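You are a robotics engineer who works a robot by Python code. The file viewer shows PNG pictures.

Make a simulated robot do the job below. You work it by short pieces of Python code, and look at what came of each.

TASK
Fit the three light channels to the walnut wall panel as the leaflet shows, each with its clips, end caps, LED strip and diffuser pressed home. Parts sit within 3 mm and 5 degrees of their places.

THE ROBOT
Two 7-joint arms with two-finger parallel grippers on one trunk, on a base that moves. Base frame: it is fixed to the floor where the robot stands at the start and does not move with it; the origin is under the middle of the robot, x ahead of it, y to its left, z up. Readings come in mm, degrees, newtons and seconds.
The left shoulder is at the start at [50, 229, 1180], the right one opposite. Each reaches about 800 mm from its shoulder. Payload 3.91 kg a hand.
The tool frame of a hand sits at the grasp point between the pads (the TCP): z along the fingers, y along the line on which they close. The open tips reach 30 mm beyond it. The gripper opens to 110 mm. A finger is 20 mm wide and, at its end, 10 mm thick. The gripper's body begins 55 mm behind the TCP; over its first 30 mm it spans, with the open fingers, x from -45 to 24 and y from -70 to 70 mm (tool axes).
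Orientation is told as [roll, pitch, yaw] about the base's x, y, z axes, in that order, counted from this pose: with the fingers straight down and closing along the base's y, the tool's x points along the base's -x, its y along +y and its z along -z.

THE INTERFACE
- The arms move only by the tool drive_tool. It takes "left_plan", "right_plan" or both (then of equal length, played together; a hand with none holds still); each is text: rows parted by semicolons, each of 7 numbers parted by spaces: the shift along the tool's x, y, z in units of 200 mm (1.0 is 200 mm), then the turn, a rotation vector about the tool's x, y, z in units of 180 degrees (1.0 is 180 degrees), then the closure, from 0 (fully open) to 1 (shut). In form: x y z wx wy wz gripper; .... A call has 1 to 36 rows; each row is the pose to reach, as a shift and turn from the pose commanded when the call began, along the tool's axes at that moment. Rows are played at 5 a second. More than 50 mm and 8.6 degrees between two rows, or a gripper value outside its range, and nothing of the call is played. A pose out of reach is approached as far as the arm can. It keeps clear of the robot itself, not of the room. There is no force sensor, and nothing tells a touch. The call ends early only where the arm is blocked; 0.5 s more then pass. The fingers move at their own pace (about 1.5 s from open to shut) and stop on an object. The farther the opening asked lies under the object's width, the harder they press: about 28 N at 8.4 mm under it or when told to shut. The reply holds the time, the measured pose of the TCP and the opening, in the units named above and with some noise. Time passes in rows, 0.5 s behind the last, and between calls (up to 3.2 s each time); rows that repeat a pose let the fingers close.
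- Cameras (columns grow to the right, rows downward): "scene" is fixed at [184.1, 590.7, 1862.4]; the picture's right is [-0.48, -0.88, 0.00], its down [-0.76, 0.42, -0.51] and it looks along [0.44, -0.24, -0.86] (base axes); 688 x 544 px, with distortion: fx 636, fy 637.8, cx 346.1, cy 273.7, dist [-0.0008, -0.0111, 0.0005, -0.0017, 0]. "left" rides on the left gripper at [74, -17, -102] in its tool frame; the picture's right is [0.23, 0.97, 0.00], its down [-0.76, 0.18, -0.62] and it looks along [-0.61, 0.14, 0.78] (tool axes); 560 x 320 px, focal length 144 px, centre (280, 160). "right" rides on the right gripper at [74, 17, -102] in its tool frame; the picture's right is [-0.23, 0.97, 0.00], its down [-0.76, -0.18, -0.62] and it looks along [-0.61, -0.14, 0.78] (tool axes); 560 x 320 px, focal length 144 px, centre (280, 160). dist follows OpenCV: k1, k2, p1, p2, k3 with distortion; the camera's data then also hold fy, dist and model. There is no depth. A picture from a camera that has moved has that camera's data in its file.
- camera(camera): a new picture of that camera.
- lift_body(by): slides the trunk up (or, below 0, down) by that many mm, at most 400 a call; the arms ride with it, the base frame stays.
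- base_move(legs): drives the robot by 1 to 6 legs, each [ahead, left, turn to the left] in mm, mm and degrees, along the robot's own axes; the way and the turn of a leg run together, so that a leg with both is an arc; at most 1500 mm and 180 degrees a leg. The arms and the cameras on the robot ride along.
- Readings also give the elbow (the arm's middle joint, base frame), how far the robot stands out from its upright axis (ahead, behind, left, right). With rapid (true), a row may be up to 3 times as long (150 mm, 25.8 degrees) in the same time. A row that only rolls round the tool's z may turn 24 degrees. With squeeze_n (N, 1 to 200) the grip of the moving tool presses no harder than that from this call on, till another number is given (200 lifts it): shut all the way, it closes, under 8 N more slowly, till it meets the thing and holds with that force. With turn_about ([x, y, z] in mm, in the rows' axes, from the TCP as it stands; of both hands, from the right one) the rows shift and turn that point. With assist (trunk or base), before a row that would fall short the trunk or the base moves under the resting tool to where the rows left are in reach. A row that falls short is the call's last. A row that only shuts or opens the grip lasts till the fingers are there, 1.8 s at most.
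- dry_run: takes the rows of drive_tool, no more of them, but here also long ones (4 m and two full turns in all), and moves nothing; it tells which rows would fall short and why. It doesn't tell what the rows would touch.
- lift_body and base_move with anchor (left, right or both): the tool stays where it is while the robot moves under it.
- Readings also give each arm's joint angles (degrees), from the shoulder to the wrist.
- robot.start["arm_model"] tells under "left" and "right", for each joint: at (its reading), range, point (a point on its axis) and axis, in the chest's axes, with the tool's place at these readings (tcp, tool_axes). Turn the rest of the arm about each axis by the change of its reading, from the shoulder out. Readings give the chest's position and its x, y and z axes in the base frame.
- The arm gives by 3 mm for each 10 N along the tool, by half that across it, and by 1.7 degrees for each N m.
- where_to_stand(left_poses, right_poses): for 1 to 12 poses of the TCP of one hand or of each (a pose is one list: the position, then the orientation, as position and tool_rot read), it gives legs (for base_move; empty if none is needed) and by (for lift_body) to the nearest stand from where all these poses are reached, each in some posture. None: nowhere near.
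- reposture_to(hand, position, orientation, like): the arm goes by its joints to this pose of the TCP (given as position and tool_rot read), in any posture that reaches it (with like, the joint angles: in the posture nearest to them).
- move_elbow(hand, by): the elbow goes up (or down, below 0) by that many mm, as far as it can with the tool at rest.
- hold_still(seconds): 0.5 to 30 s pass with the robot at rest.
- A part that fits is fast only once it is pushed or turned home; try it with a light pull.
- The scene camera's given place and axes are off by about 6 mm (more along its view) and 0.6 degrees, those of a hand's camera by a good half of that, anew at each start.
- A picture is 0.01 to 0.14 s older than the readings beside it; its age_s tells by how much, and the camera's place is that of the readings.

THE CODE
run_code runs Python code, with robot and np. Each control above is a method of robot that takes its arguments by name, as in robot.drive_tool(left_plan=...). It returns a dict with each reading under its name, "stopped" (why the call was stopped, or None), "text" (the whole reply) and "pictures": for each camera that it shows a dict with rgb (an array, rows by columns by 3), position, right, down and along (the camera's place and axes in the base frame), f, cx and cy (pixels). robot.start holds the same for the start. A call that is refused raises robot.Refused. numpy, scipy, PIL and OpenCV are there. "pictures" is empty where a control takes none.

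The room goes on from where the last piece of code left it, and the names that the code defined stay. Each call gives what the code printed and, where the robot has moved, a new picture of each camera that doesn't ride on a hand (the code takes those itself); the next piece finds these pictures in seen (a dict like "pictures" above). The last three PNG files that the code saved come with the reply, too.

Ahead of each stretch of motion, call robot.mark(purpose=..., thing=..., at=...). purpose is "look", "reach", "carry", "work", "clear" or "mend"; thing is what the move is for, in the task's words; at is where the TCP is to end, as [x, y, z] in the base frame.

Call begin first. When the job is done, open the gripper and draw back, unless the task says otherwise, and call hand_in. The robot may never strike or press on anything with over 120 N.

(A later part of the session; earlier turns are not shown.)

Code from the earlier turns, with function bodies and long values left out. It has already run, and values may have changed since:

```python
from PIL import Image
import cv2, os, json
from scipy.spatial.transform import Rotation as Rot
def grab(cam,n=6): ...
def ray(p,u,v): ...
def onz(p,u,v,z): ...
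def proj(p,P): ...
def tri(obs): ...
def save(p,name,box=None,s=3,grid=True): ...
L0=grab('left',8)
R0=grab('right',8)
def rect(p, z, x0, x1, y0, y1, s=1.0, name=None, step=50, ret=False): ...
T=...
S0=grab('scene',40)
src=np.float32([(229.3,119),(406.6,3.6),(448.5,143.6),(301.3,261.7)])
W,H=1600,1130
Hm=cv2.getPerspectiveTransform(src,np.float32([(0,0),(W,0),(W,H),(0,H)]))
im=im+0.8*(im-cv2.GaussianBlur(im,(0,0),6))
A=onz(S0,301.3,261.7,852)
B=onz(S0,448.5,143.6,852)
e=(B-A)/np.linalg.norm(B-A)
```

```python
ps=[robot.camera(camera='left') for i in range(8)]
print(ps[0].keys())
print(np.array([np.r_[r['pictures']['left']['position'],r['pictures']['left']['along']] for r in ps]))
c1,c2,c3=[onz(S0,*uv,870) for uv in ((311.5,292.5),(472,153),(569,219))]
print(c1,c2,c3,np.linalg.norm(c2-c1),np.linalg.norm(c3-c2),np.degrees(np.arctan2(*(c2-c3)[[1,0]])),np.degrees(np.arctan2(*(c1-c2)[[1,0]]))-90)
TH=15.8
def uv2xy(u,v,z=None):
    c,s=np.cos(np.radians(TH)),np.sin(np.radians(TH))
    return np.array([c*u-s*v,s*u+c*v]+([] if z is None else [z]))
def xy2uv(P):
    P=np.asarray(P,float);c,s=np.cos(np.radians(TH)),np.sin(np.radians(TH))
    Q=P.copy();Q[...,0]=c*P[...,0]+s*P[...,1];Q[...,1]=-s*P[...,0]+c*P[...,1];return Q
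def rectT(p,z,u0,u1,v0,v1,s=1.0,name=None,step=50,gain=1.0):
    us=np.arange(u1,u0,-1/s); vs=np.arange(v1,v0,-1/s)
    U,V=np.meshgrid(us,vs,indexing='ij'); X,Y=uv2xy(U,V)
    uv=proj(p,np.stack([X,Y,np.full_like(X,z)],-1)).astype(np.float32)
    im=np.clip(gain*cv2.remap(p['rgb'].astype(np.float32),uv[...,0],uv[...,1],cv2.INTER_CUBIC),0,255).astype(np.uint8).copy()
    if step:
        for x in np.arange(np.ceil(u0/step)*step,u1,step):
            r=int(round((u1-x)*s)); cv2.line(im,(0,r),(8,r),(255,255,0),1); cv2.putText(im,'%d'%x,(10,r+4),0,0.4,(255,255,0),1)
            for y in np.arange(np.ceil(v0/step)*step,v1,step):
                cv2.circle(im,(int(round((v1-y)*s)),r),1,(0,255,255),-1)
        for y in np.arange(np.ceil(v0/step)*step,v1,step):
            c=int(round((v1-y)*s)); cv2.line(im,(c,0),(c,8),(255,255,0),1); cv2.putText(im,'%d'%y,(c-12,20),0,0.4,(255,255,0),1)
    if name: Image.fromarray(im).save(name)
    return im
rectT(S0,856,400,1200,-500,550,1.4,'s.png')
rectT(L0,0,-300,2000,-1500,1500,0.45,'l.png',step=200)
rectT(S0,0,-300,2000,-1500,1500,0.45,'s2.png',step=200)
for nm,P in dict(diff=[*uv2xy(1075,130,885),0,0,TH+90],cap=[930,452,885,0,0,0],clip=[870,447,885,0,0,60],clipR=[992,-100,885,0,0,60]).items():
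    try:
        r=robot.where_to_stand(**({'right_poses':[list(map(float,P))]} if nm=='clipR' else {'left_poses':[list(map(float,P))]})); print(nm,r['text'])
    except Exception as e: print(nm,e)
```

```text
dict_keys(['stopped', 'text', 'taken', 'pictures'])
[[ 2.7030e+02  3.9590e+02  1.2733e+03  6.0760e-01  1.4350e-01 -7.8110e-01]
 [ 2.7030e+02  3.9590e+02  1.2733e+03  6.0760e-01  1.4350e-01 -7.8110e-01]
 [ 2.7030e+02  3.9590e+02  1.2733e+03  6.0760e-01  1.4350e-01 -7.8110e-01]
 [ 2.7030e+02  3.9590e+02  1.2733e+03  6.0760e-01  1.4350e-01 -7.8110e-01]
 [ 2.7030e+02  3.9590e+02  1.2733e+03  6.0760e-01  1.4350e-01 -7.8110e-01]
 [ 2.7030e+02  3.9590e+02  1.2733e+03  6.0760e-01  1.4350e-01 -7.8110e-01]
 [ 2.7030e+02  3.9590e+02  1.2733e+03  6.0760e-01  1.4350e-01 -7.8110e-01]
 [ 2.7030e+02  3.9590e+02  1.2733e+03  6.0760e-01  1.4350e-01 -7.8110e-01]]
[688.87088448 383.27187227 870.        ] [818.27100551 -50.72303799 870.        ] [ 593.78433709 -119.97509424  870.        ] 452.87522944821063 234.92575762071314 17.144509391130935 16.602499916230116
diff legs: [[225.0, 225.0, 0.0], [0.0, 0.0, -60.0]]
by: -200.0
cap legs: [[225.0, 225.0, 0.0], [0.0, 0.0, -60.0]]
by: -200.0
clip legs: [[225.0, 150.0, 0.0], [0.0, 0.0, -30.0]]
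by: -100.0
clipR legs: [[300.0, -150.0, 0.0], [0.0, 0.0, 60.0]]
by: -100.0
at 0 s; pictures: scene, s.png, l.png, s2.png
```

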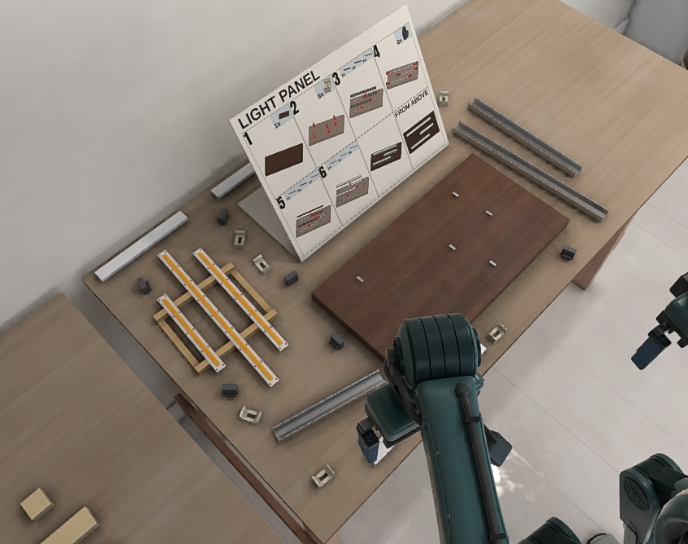

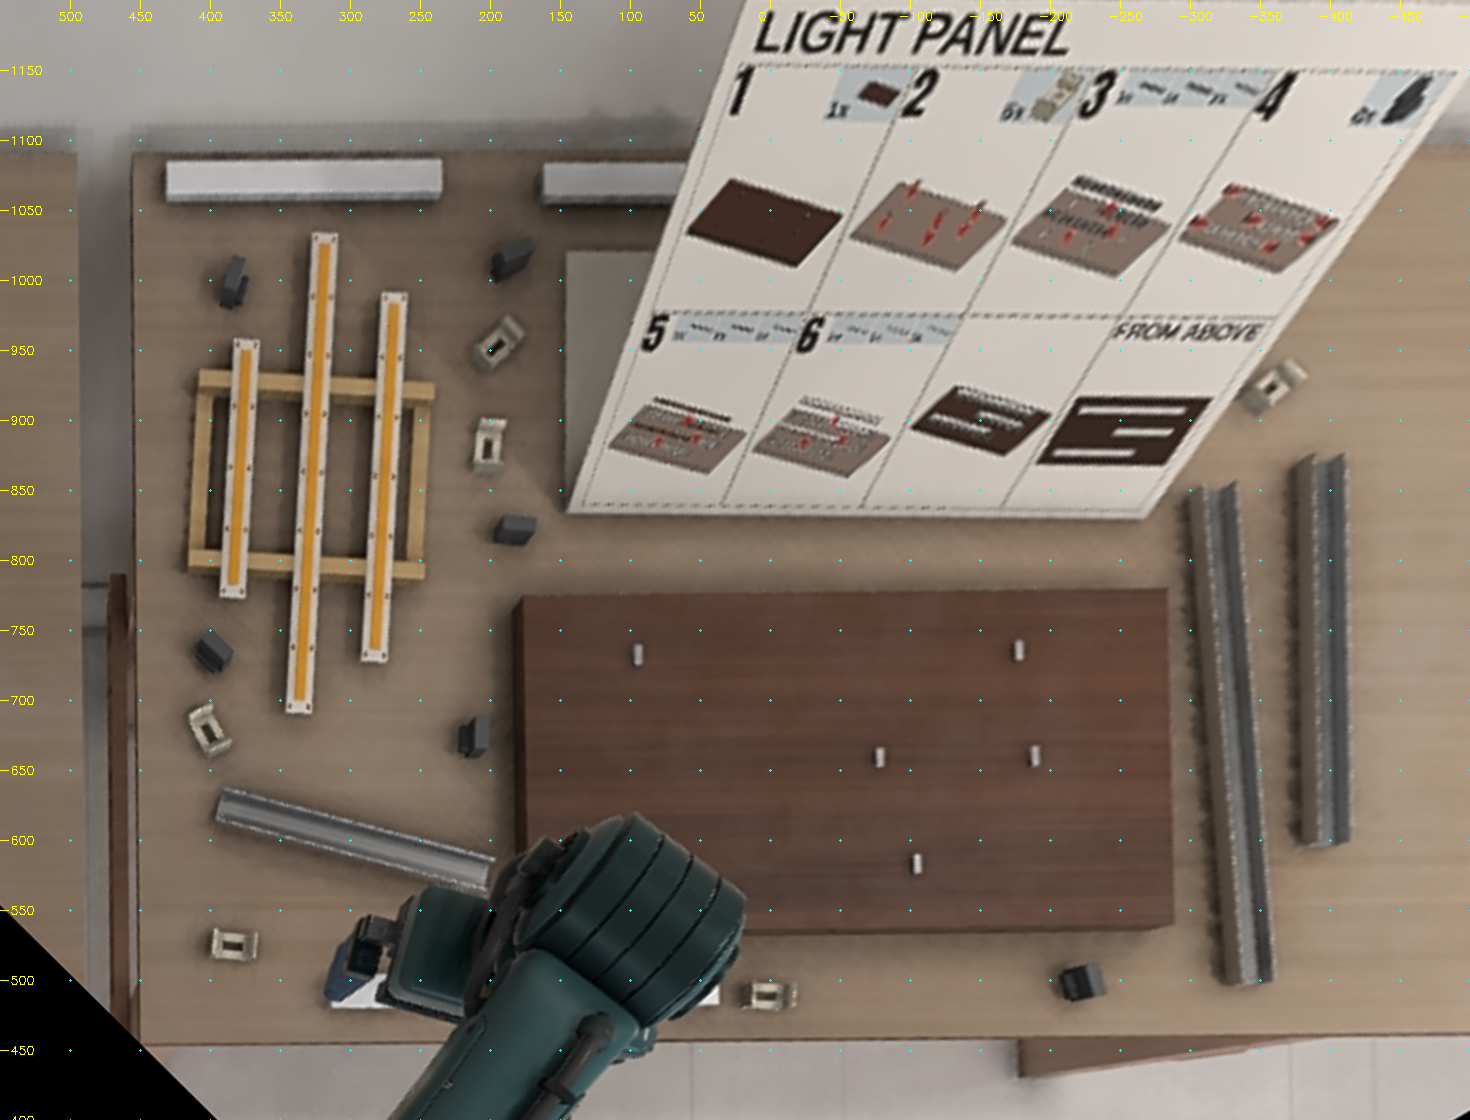

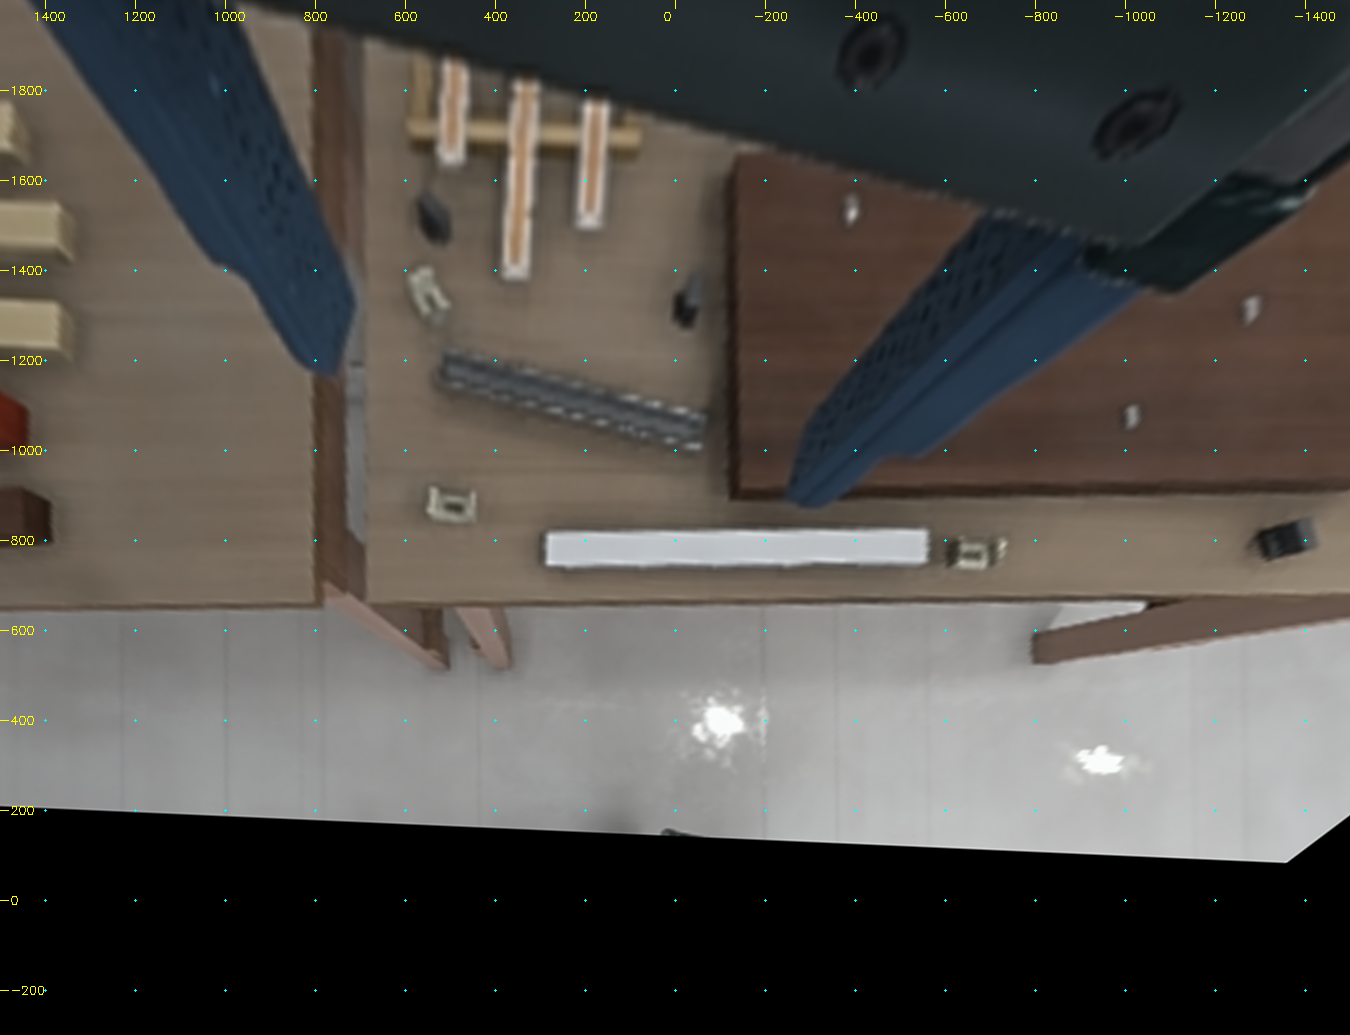

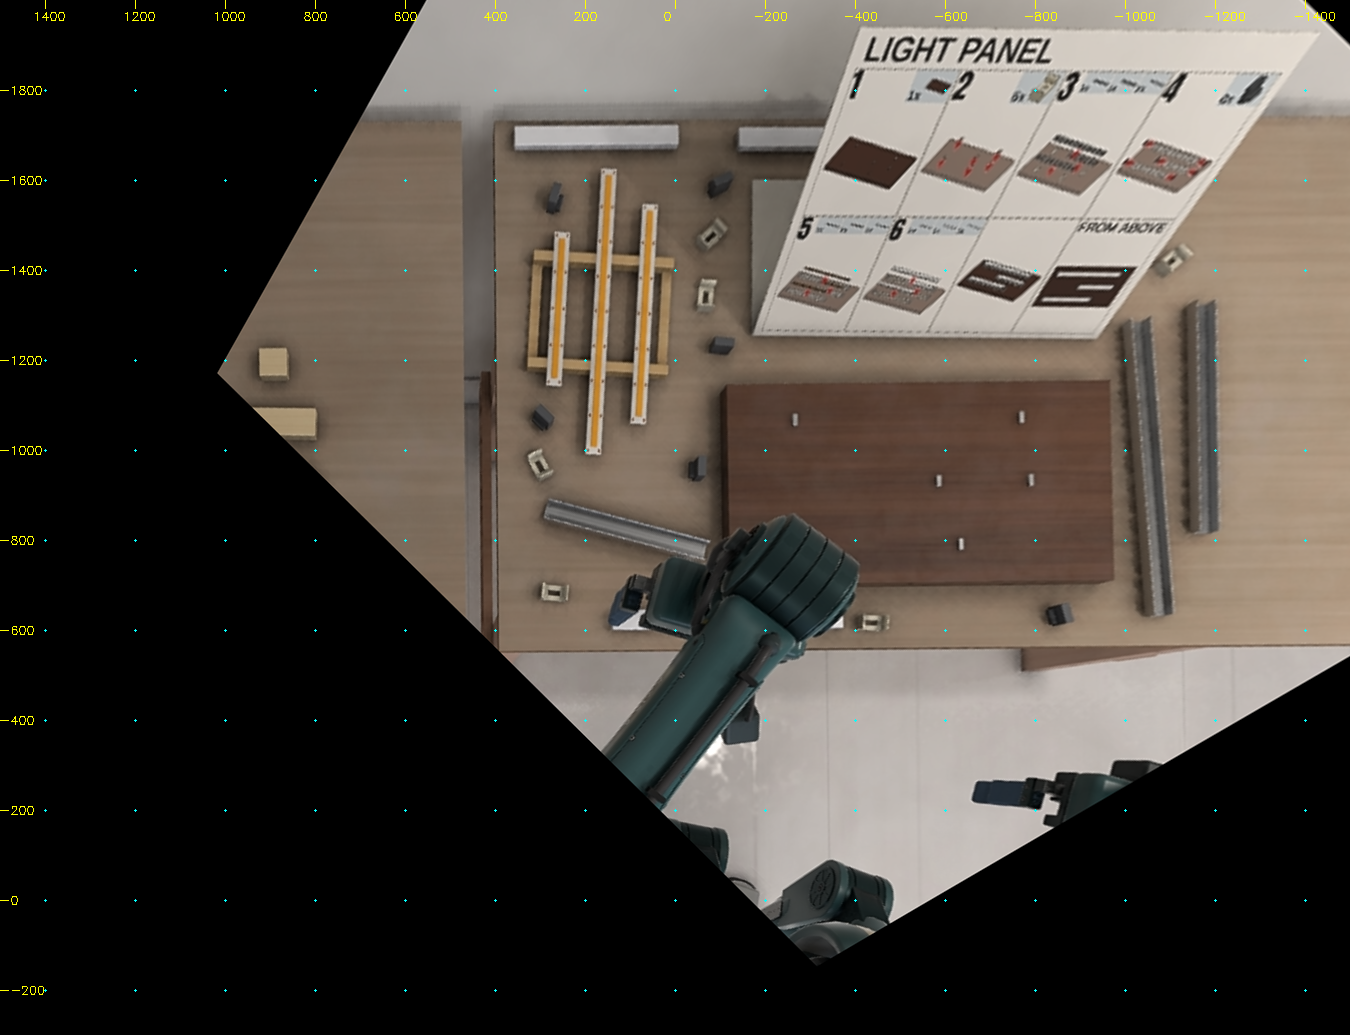

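```python
save(S0,'s.png',(120,350,230,470),10)
save(S0,'s2.png',(420,0,688,140),5)
a=L0.copy(); a['rgb']=L0['rgb']*1.5
save(a,'l.png',(0,0,560,320),3)
```

```text
at 0 s; pictures: s.png, s2.png, l.png
```

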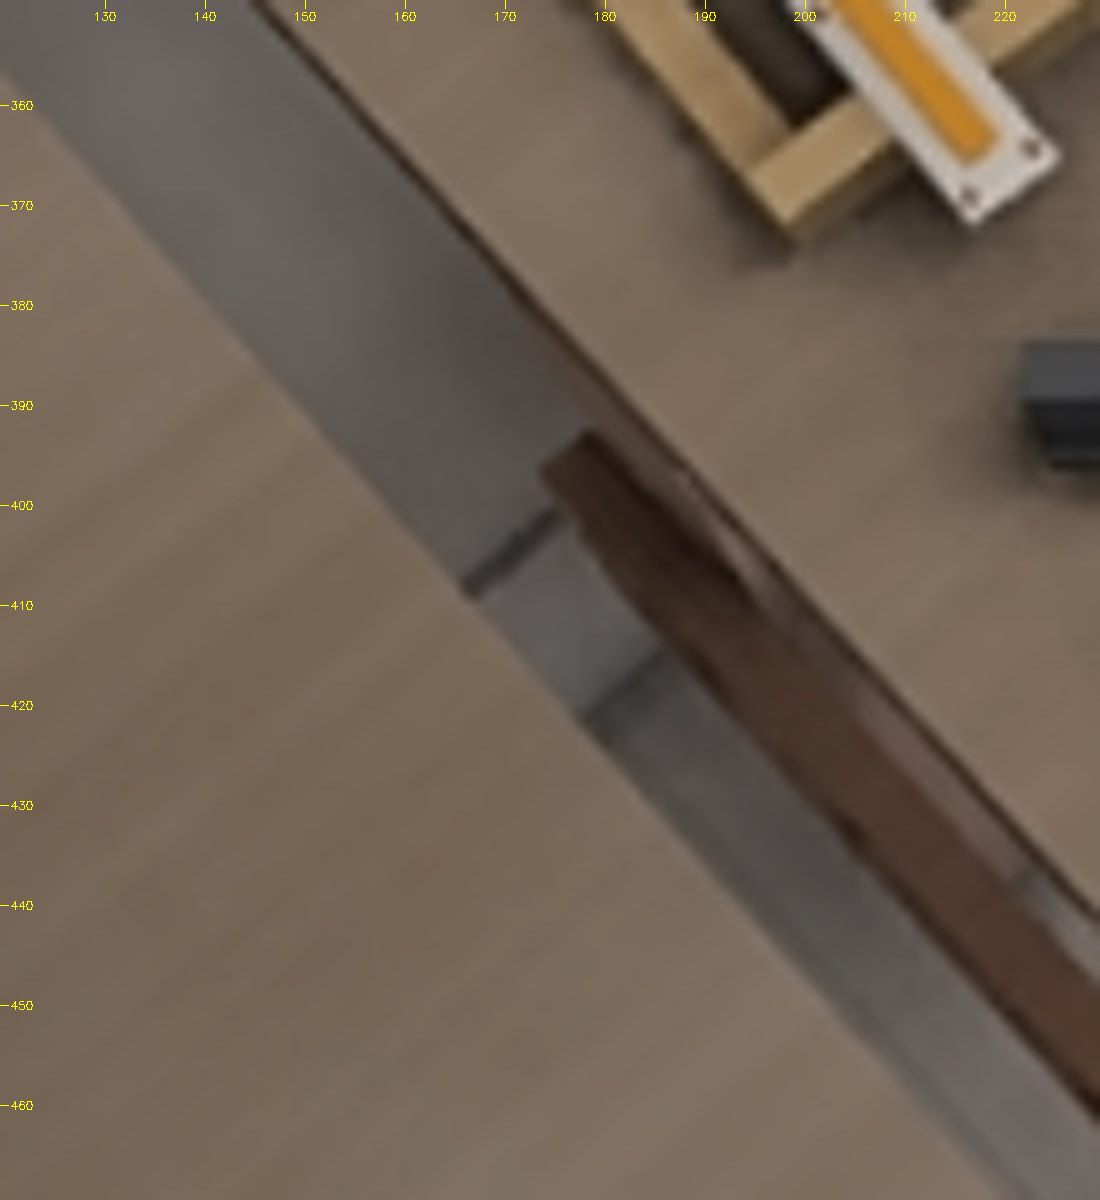

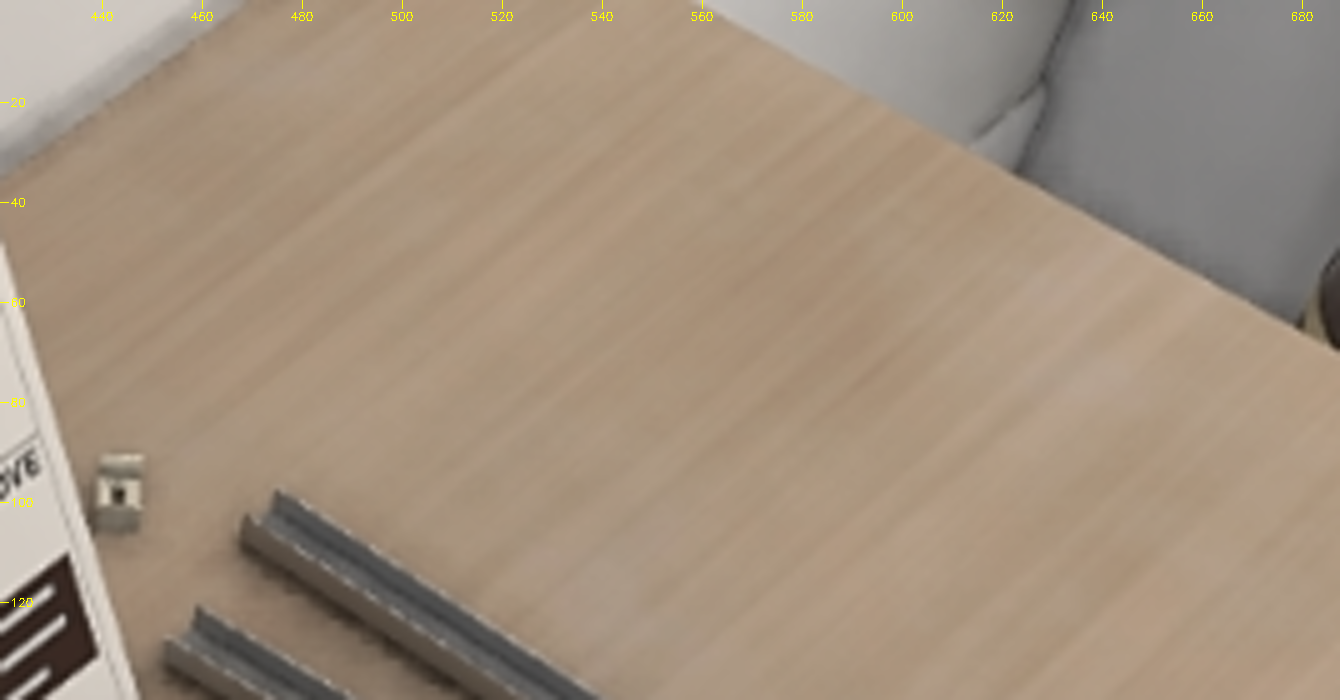

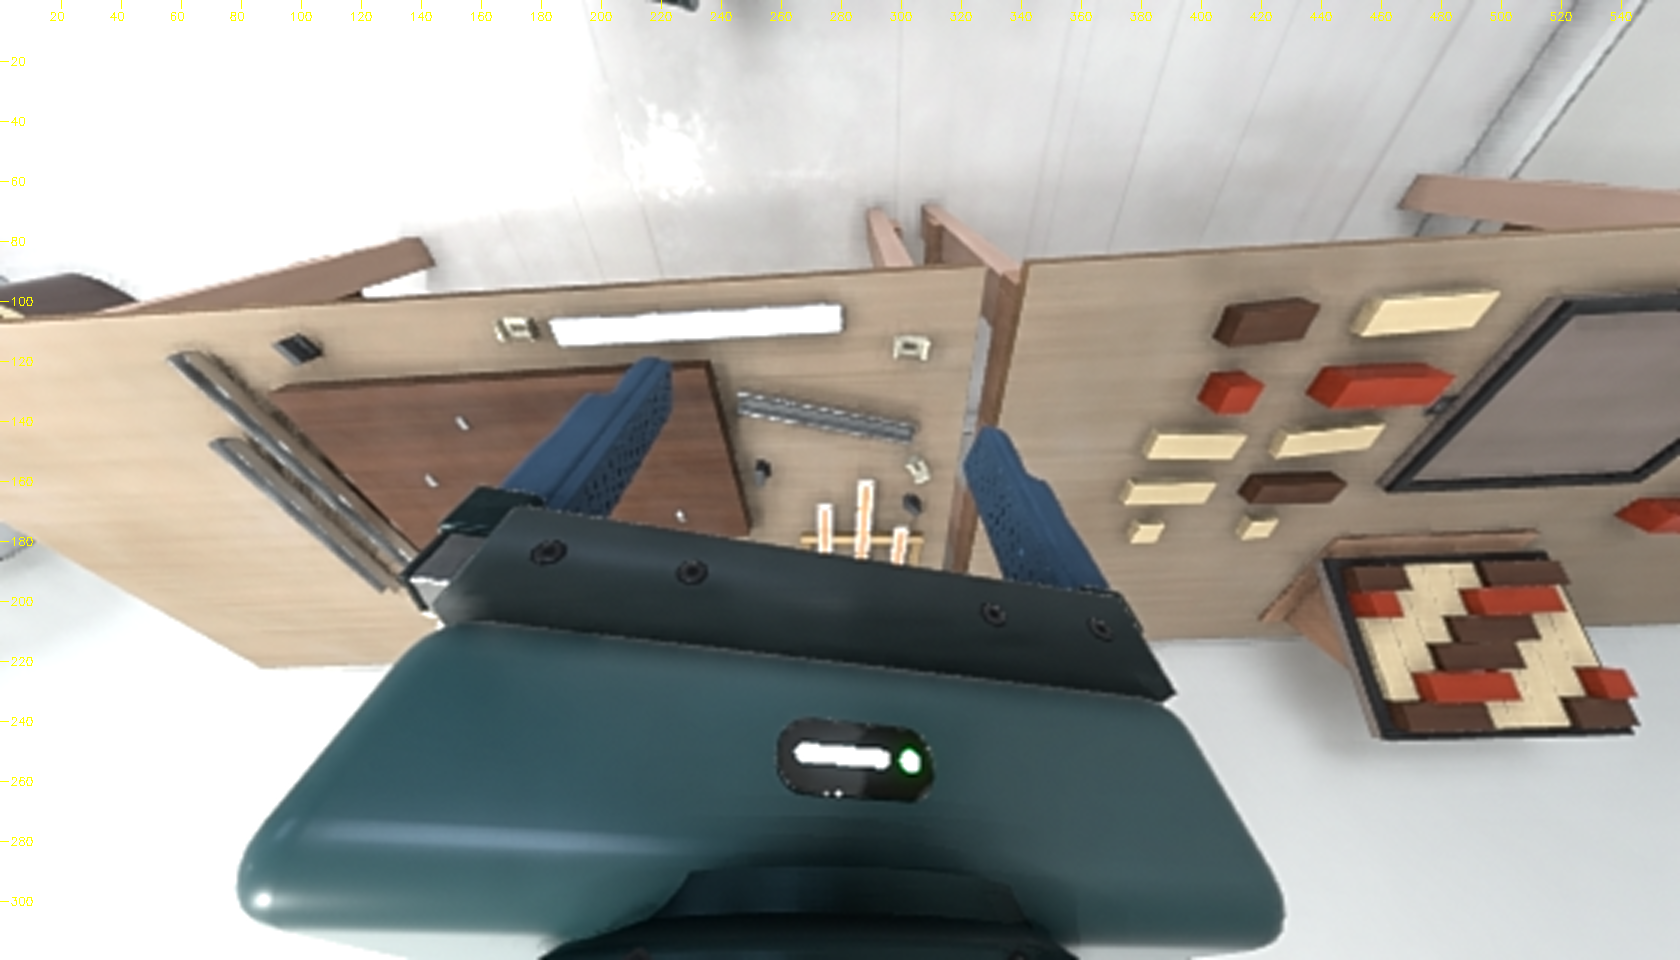

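```python
R0m=np.diag([-1.,1,-1])
def Rrpy(rpy): return Rot.from_euler('xyz',rpy,degrees=True).as_matrix()@R0m
def rpyR(R): return Rot.from_matrix(R@R0m).as_euler('xyz',degrees=True)
RT=Rot.from_euler('z',TH,degrees=True).as_matrix()   # table -> base
ST={'last':robot.start}
LOG=[]
def upd(r):
    ST['last']=r; LOG.append({k:v for k,v in r.items() if k!='pictures'}); return r
def meas(h,r=None):
    r=r or ST['last']; return np.array(r[h+'_position'],float),Rrpy(r[h+'_tool_rot'])
def show(r=None):
    r=r or ST['last']
    for h in('left','right'):
        p,R=meas(h,r); e=rpyR(RT.T@R)
        print(h,'uvz',np.round(xy2uv(p),1),'rpyT',np.round(e,1),'gap',r[h+'_finger_gap'],'q',r[h+'_joint angles'],'elb',np.round(xy2uv(r[h+'_elbow'])))
    print('t',r['time_s'],'stopped',r['stopped'],'base',r['robot x, y, heading'],'chest',np.round(xy2uv(r['chest position']),1),'out',r['stands out'])
def base_to(u,v,hT,**kw):
    r=ST['last']; c=np.array(r['chest position'][:2]); ax=np.array(r['chest axes'][0]); h0=np.radians(r['robot x, y, heading'][2])
    d=uv2xy(u,v)-c; th=np.radians(TH+hT)-h0
    a=h0+th/2; s=np.sinc(th/2/np.pi)
    leg=[float((np.cos(a)*d[0]+np.sin(a)*d[1])/s),float((-np.sin(a)*d[0]+np.cos(a)*d[1])/s),float(np.degrees(th))]
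    print('leg',np.round(leg,1))
    return upd(robot.base_move(legs=[leg],**kw))
robot.mark(purpose='reach',thing='clip',at=[float(x) for x in uv2xy(525,383,885)])
r=base_to(190,-20,0); print(r['text']); show()
PICS={}
def snap(name,cam,n=6):
    p=grab(cam,n); p['state']={k:v for k,v in ST['last'].items() if k!='pictures'}; p['cam']=cam; PICS[name]=p; return p
for nm,p,c in(('S0',S0,'scene'),('L0',L0,'left'),('R0',R0,'right')):
    p['state']={k:v for k,v in robot.start.items() if k!='pictures'}; p['cam']=c; PICS[nm]=p
L1=snap('L1','left');R1=snap('R1','right');S1=snap('S1','scene')
save(L1,'l.png',None,3);save(R1,'r.png',None,3)
for h,p in(('left',L1),('right',R1)):
    t,R=meas(h); print(R.T@(p['position']-t), R.T@p['right'],R.T@p['down'],R.T@p['along'])
```

```text
leg [191.1   6.1  15.9]
time_s: 1.9
left_position: [402.1, 523.7, 1171.9]
left_tool_rot: [0.0, 0.0, 16.0]
left_finger_gap: 109.9
left_joint angles: [4.2, 115.7, 12.0, 107.9, 119.6, -96.4, 21.6]
left_elbow: [103.8, 537.7, 1321.4]
right_position: [452.7, 139.9, 1111.3]
right_tool_rot: [0.0, 0.1, 15.8]
right_finger_gap: 110.0
right_joint angles: [94.7, 6.8, -70.5, 112.6, -77.5, 106.6, -71.6]
right_elbow: [595.9, -105.8, 1210.1]
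trunk travel left (down, up): [-400.0, 103.0]
robot x, y, heading: [185.1, 31.3, 15.6]
stands out: [419.0, 295.0, 577.0, 312.0]
chest position: [185.2, 32.6, 1179.8]
chest axes: [[0.9624, 0.2716, -0.0005], [-0.2716, 0.9624, -0.0001], [0.0004, 0.0002, 1.0]]
left uvz [ 529.5  394.4 1171.9] rpyT [0.  0.  0.2] gap 109.9 q [4.2, 115.7, 12.0, 107.9, 119.6, -96.4, 21.6] elb [ 246.  489. 1321.]
right uvz [ 473.7   11.4 1111.3] rpyT [0.  0.1 0. ] gap 110.0 q [94.7, 6.8, -70.5, 112.6, -77.5, 106.6, -71.6] elb [ 545. -264. 1210.]
t 1.9 stopped None base [185.1, 31.3, 15.6] chest [ 187.1  -19.1 1179.8] out [419.0, 295.0, 577.0, 312.0]
[  73.75280285  -18.4871326  -102.1       ] [2.24383917e-01 9.74499029e-01 8.00000000e-04] [-0.76099417  0.1756458  -0.6245    ] [-0.60870912  0.13941784  0.781     ]
[  73.41110067   19.58040293 -100.47202655] [-2.28294996e-01  9.73521077e-01 -7.98450948e-04] [-0.76027633 -0.17886248 -0.62452788] [-0.60813201 -0.14197502  0.7810398 ]
at 2 s; pictures: scene, l.png, r.png
```

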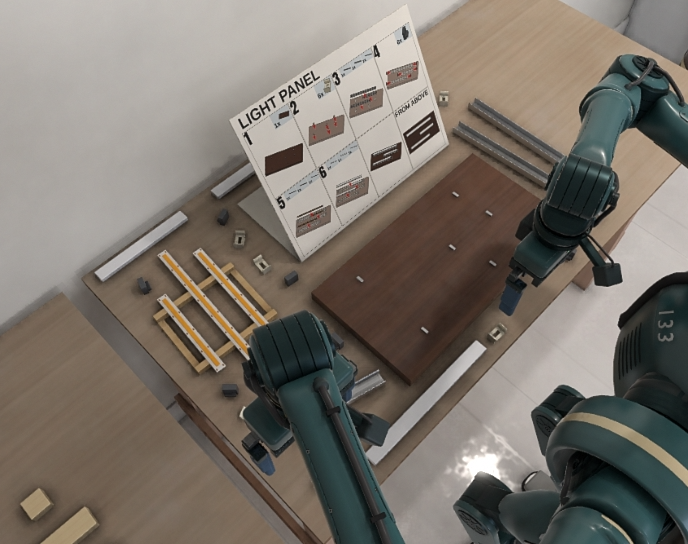

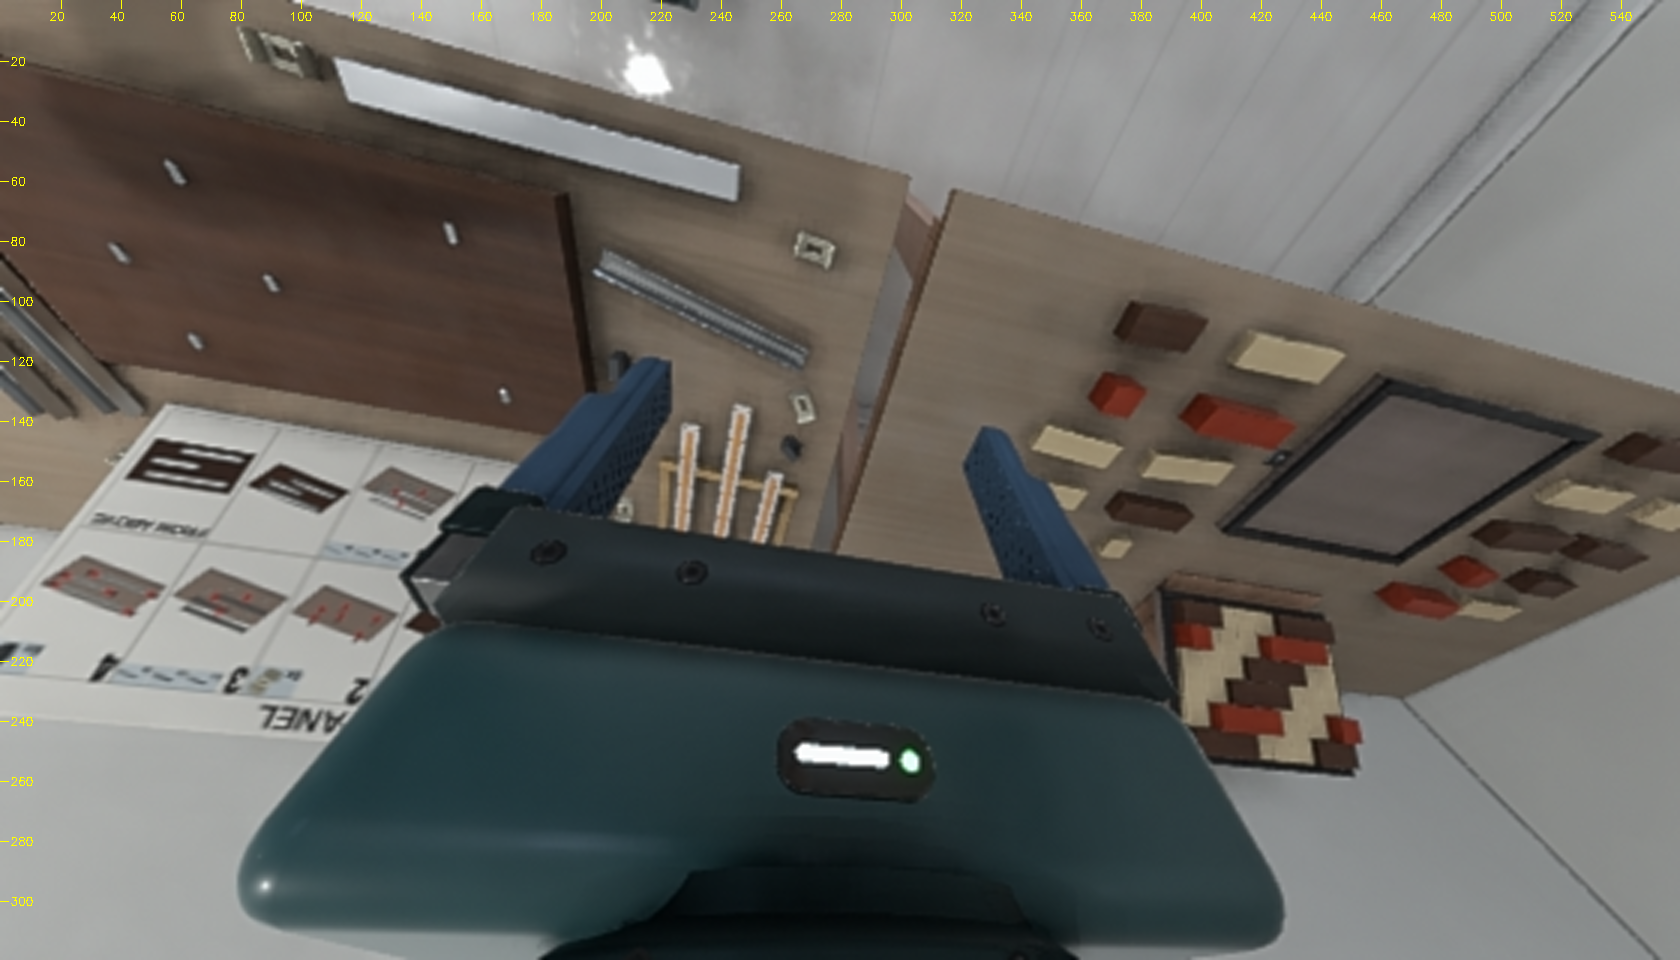

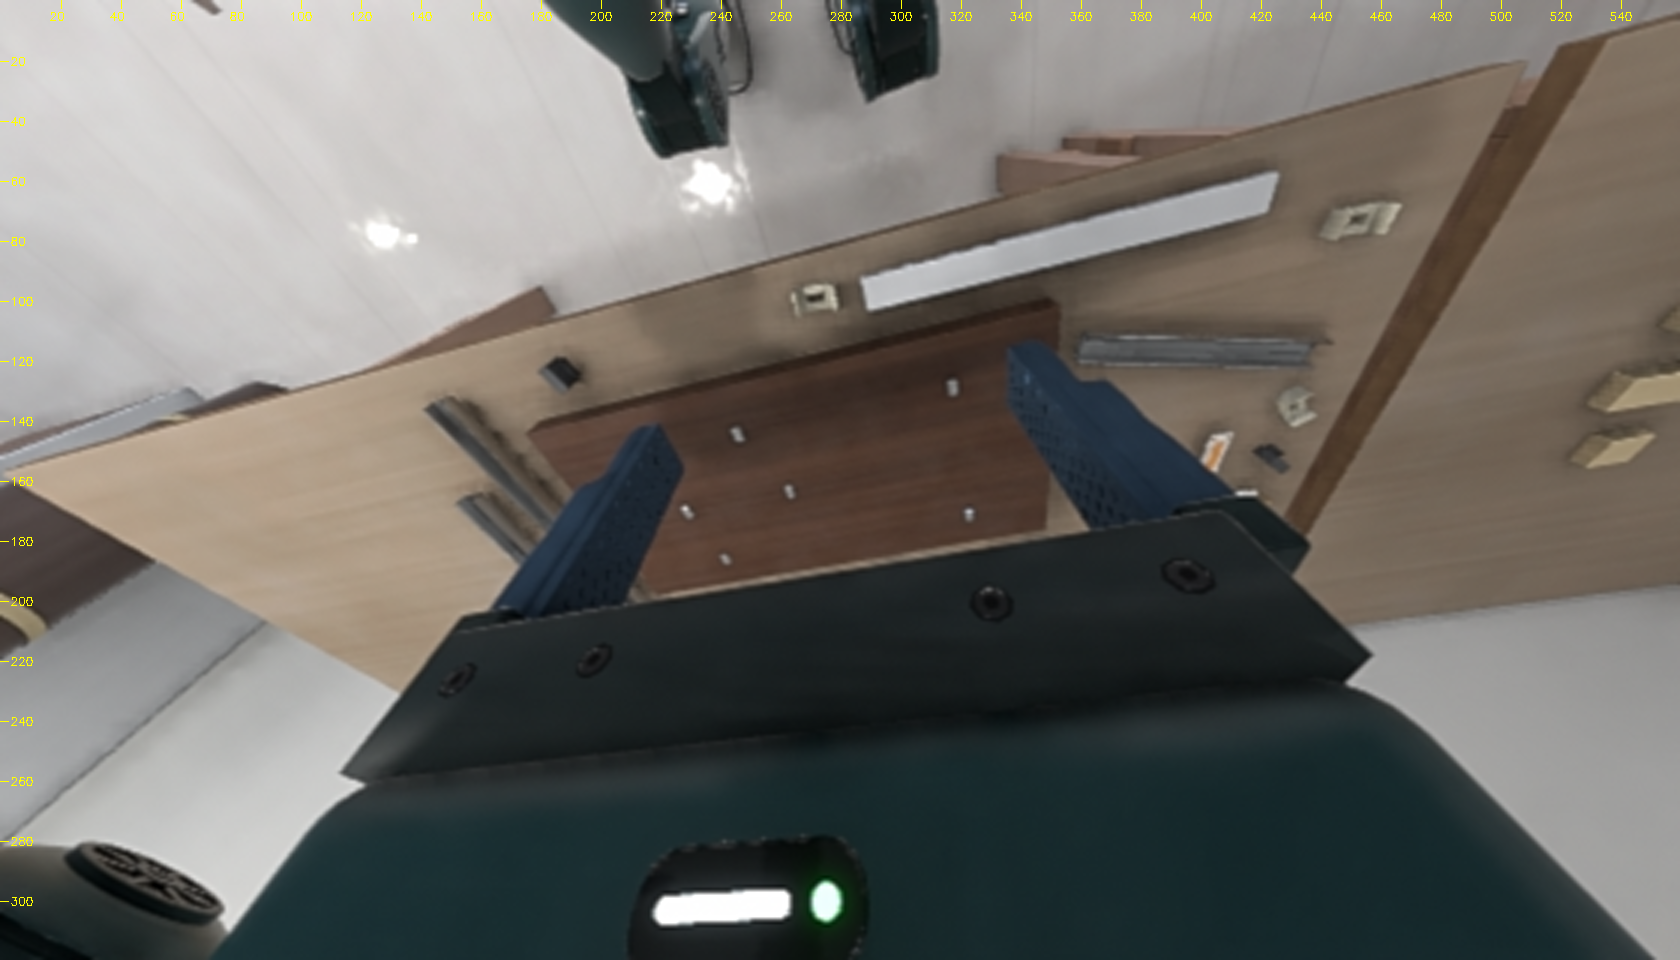

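```python
for a,b in((L0,R0),(L1,R1)):
    print(a['position'],b['position'],np.linalg.norm(a['position']-b['position']),a['along'],b['along'],a['right'],b['right'])
save(S1,'s.png',(400,230,688,544),4)
save(R1,'r.png',(170,80,350,200),8)
save(L1,'l.png',(20,0,300,150),6)
```

```text
[ 270.3  395.9 1273.3] [ 212.6   49.3 1212. ] 356.6770808448448 [ 0.6076  0.1435 -0.7811] [ 0.6065 -0.1414 -0.7825] [-2.295e-01  9.733e-01  3.000e-04] [2.280e-01 9.736e-01 8.000e-04]
[ 336.3  485.6 1274. ] [ 376.9  138.8 1211.9] 354.6477266246042 [ 0.5467  0.3018 -0.781 ] [ 0.6225  0.0286 -0.7821] [-4.843e-01  8.749e-01 -8.000e-04] [-4.540e-02  9.989e-01  4.000e-04]
at 2 s; pictures: s.png, r.png, l.png
```

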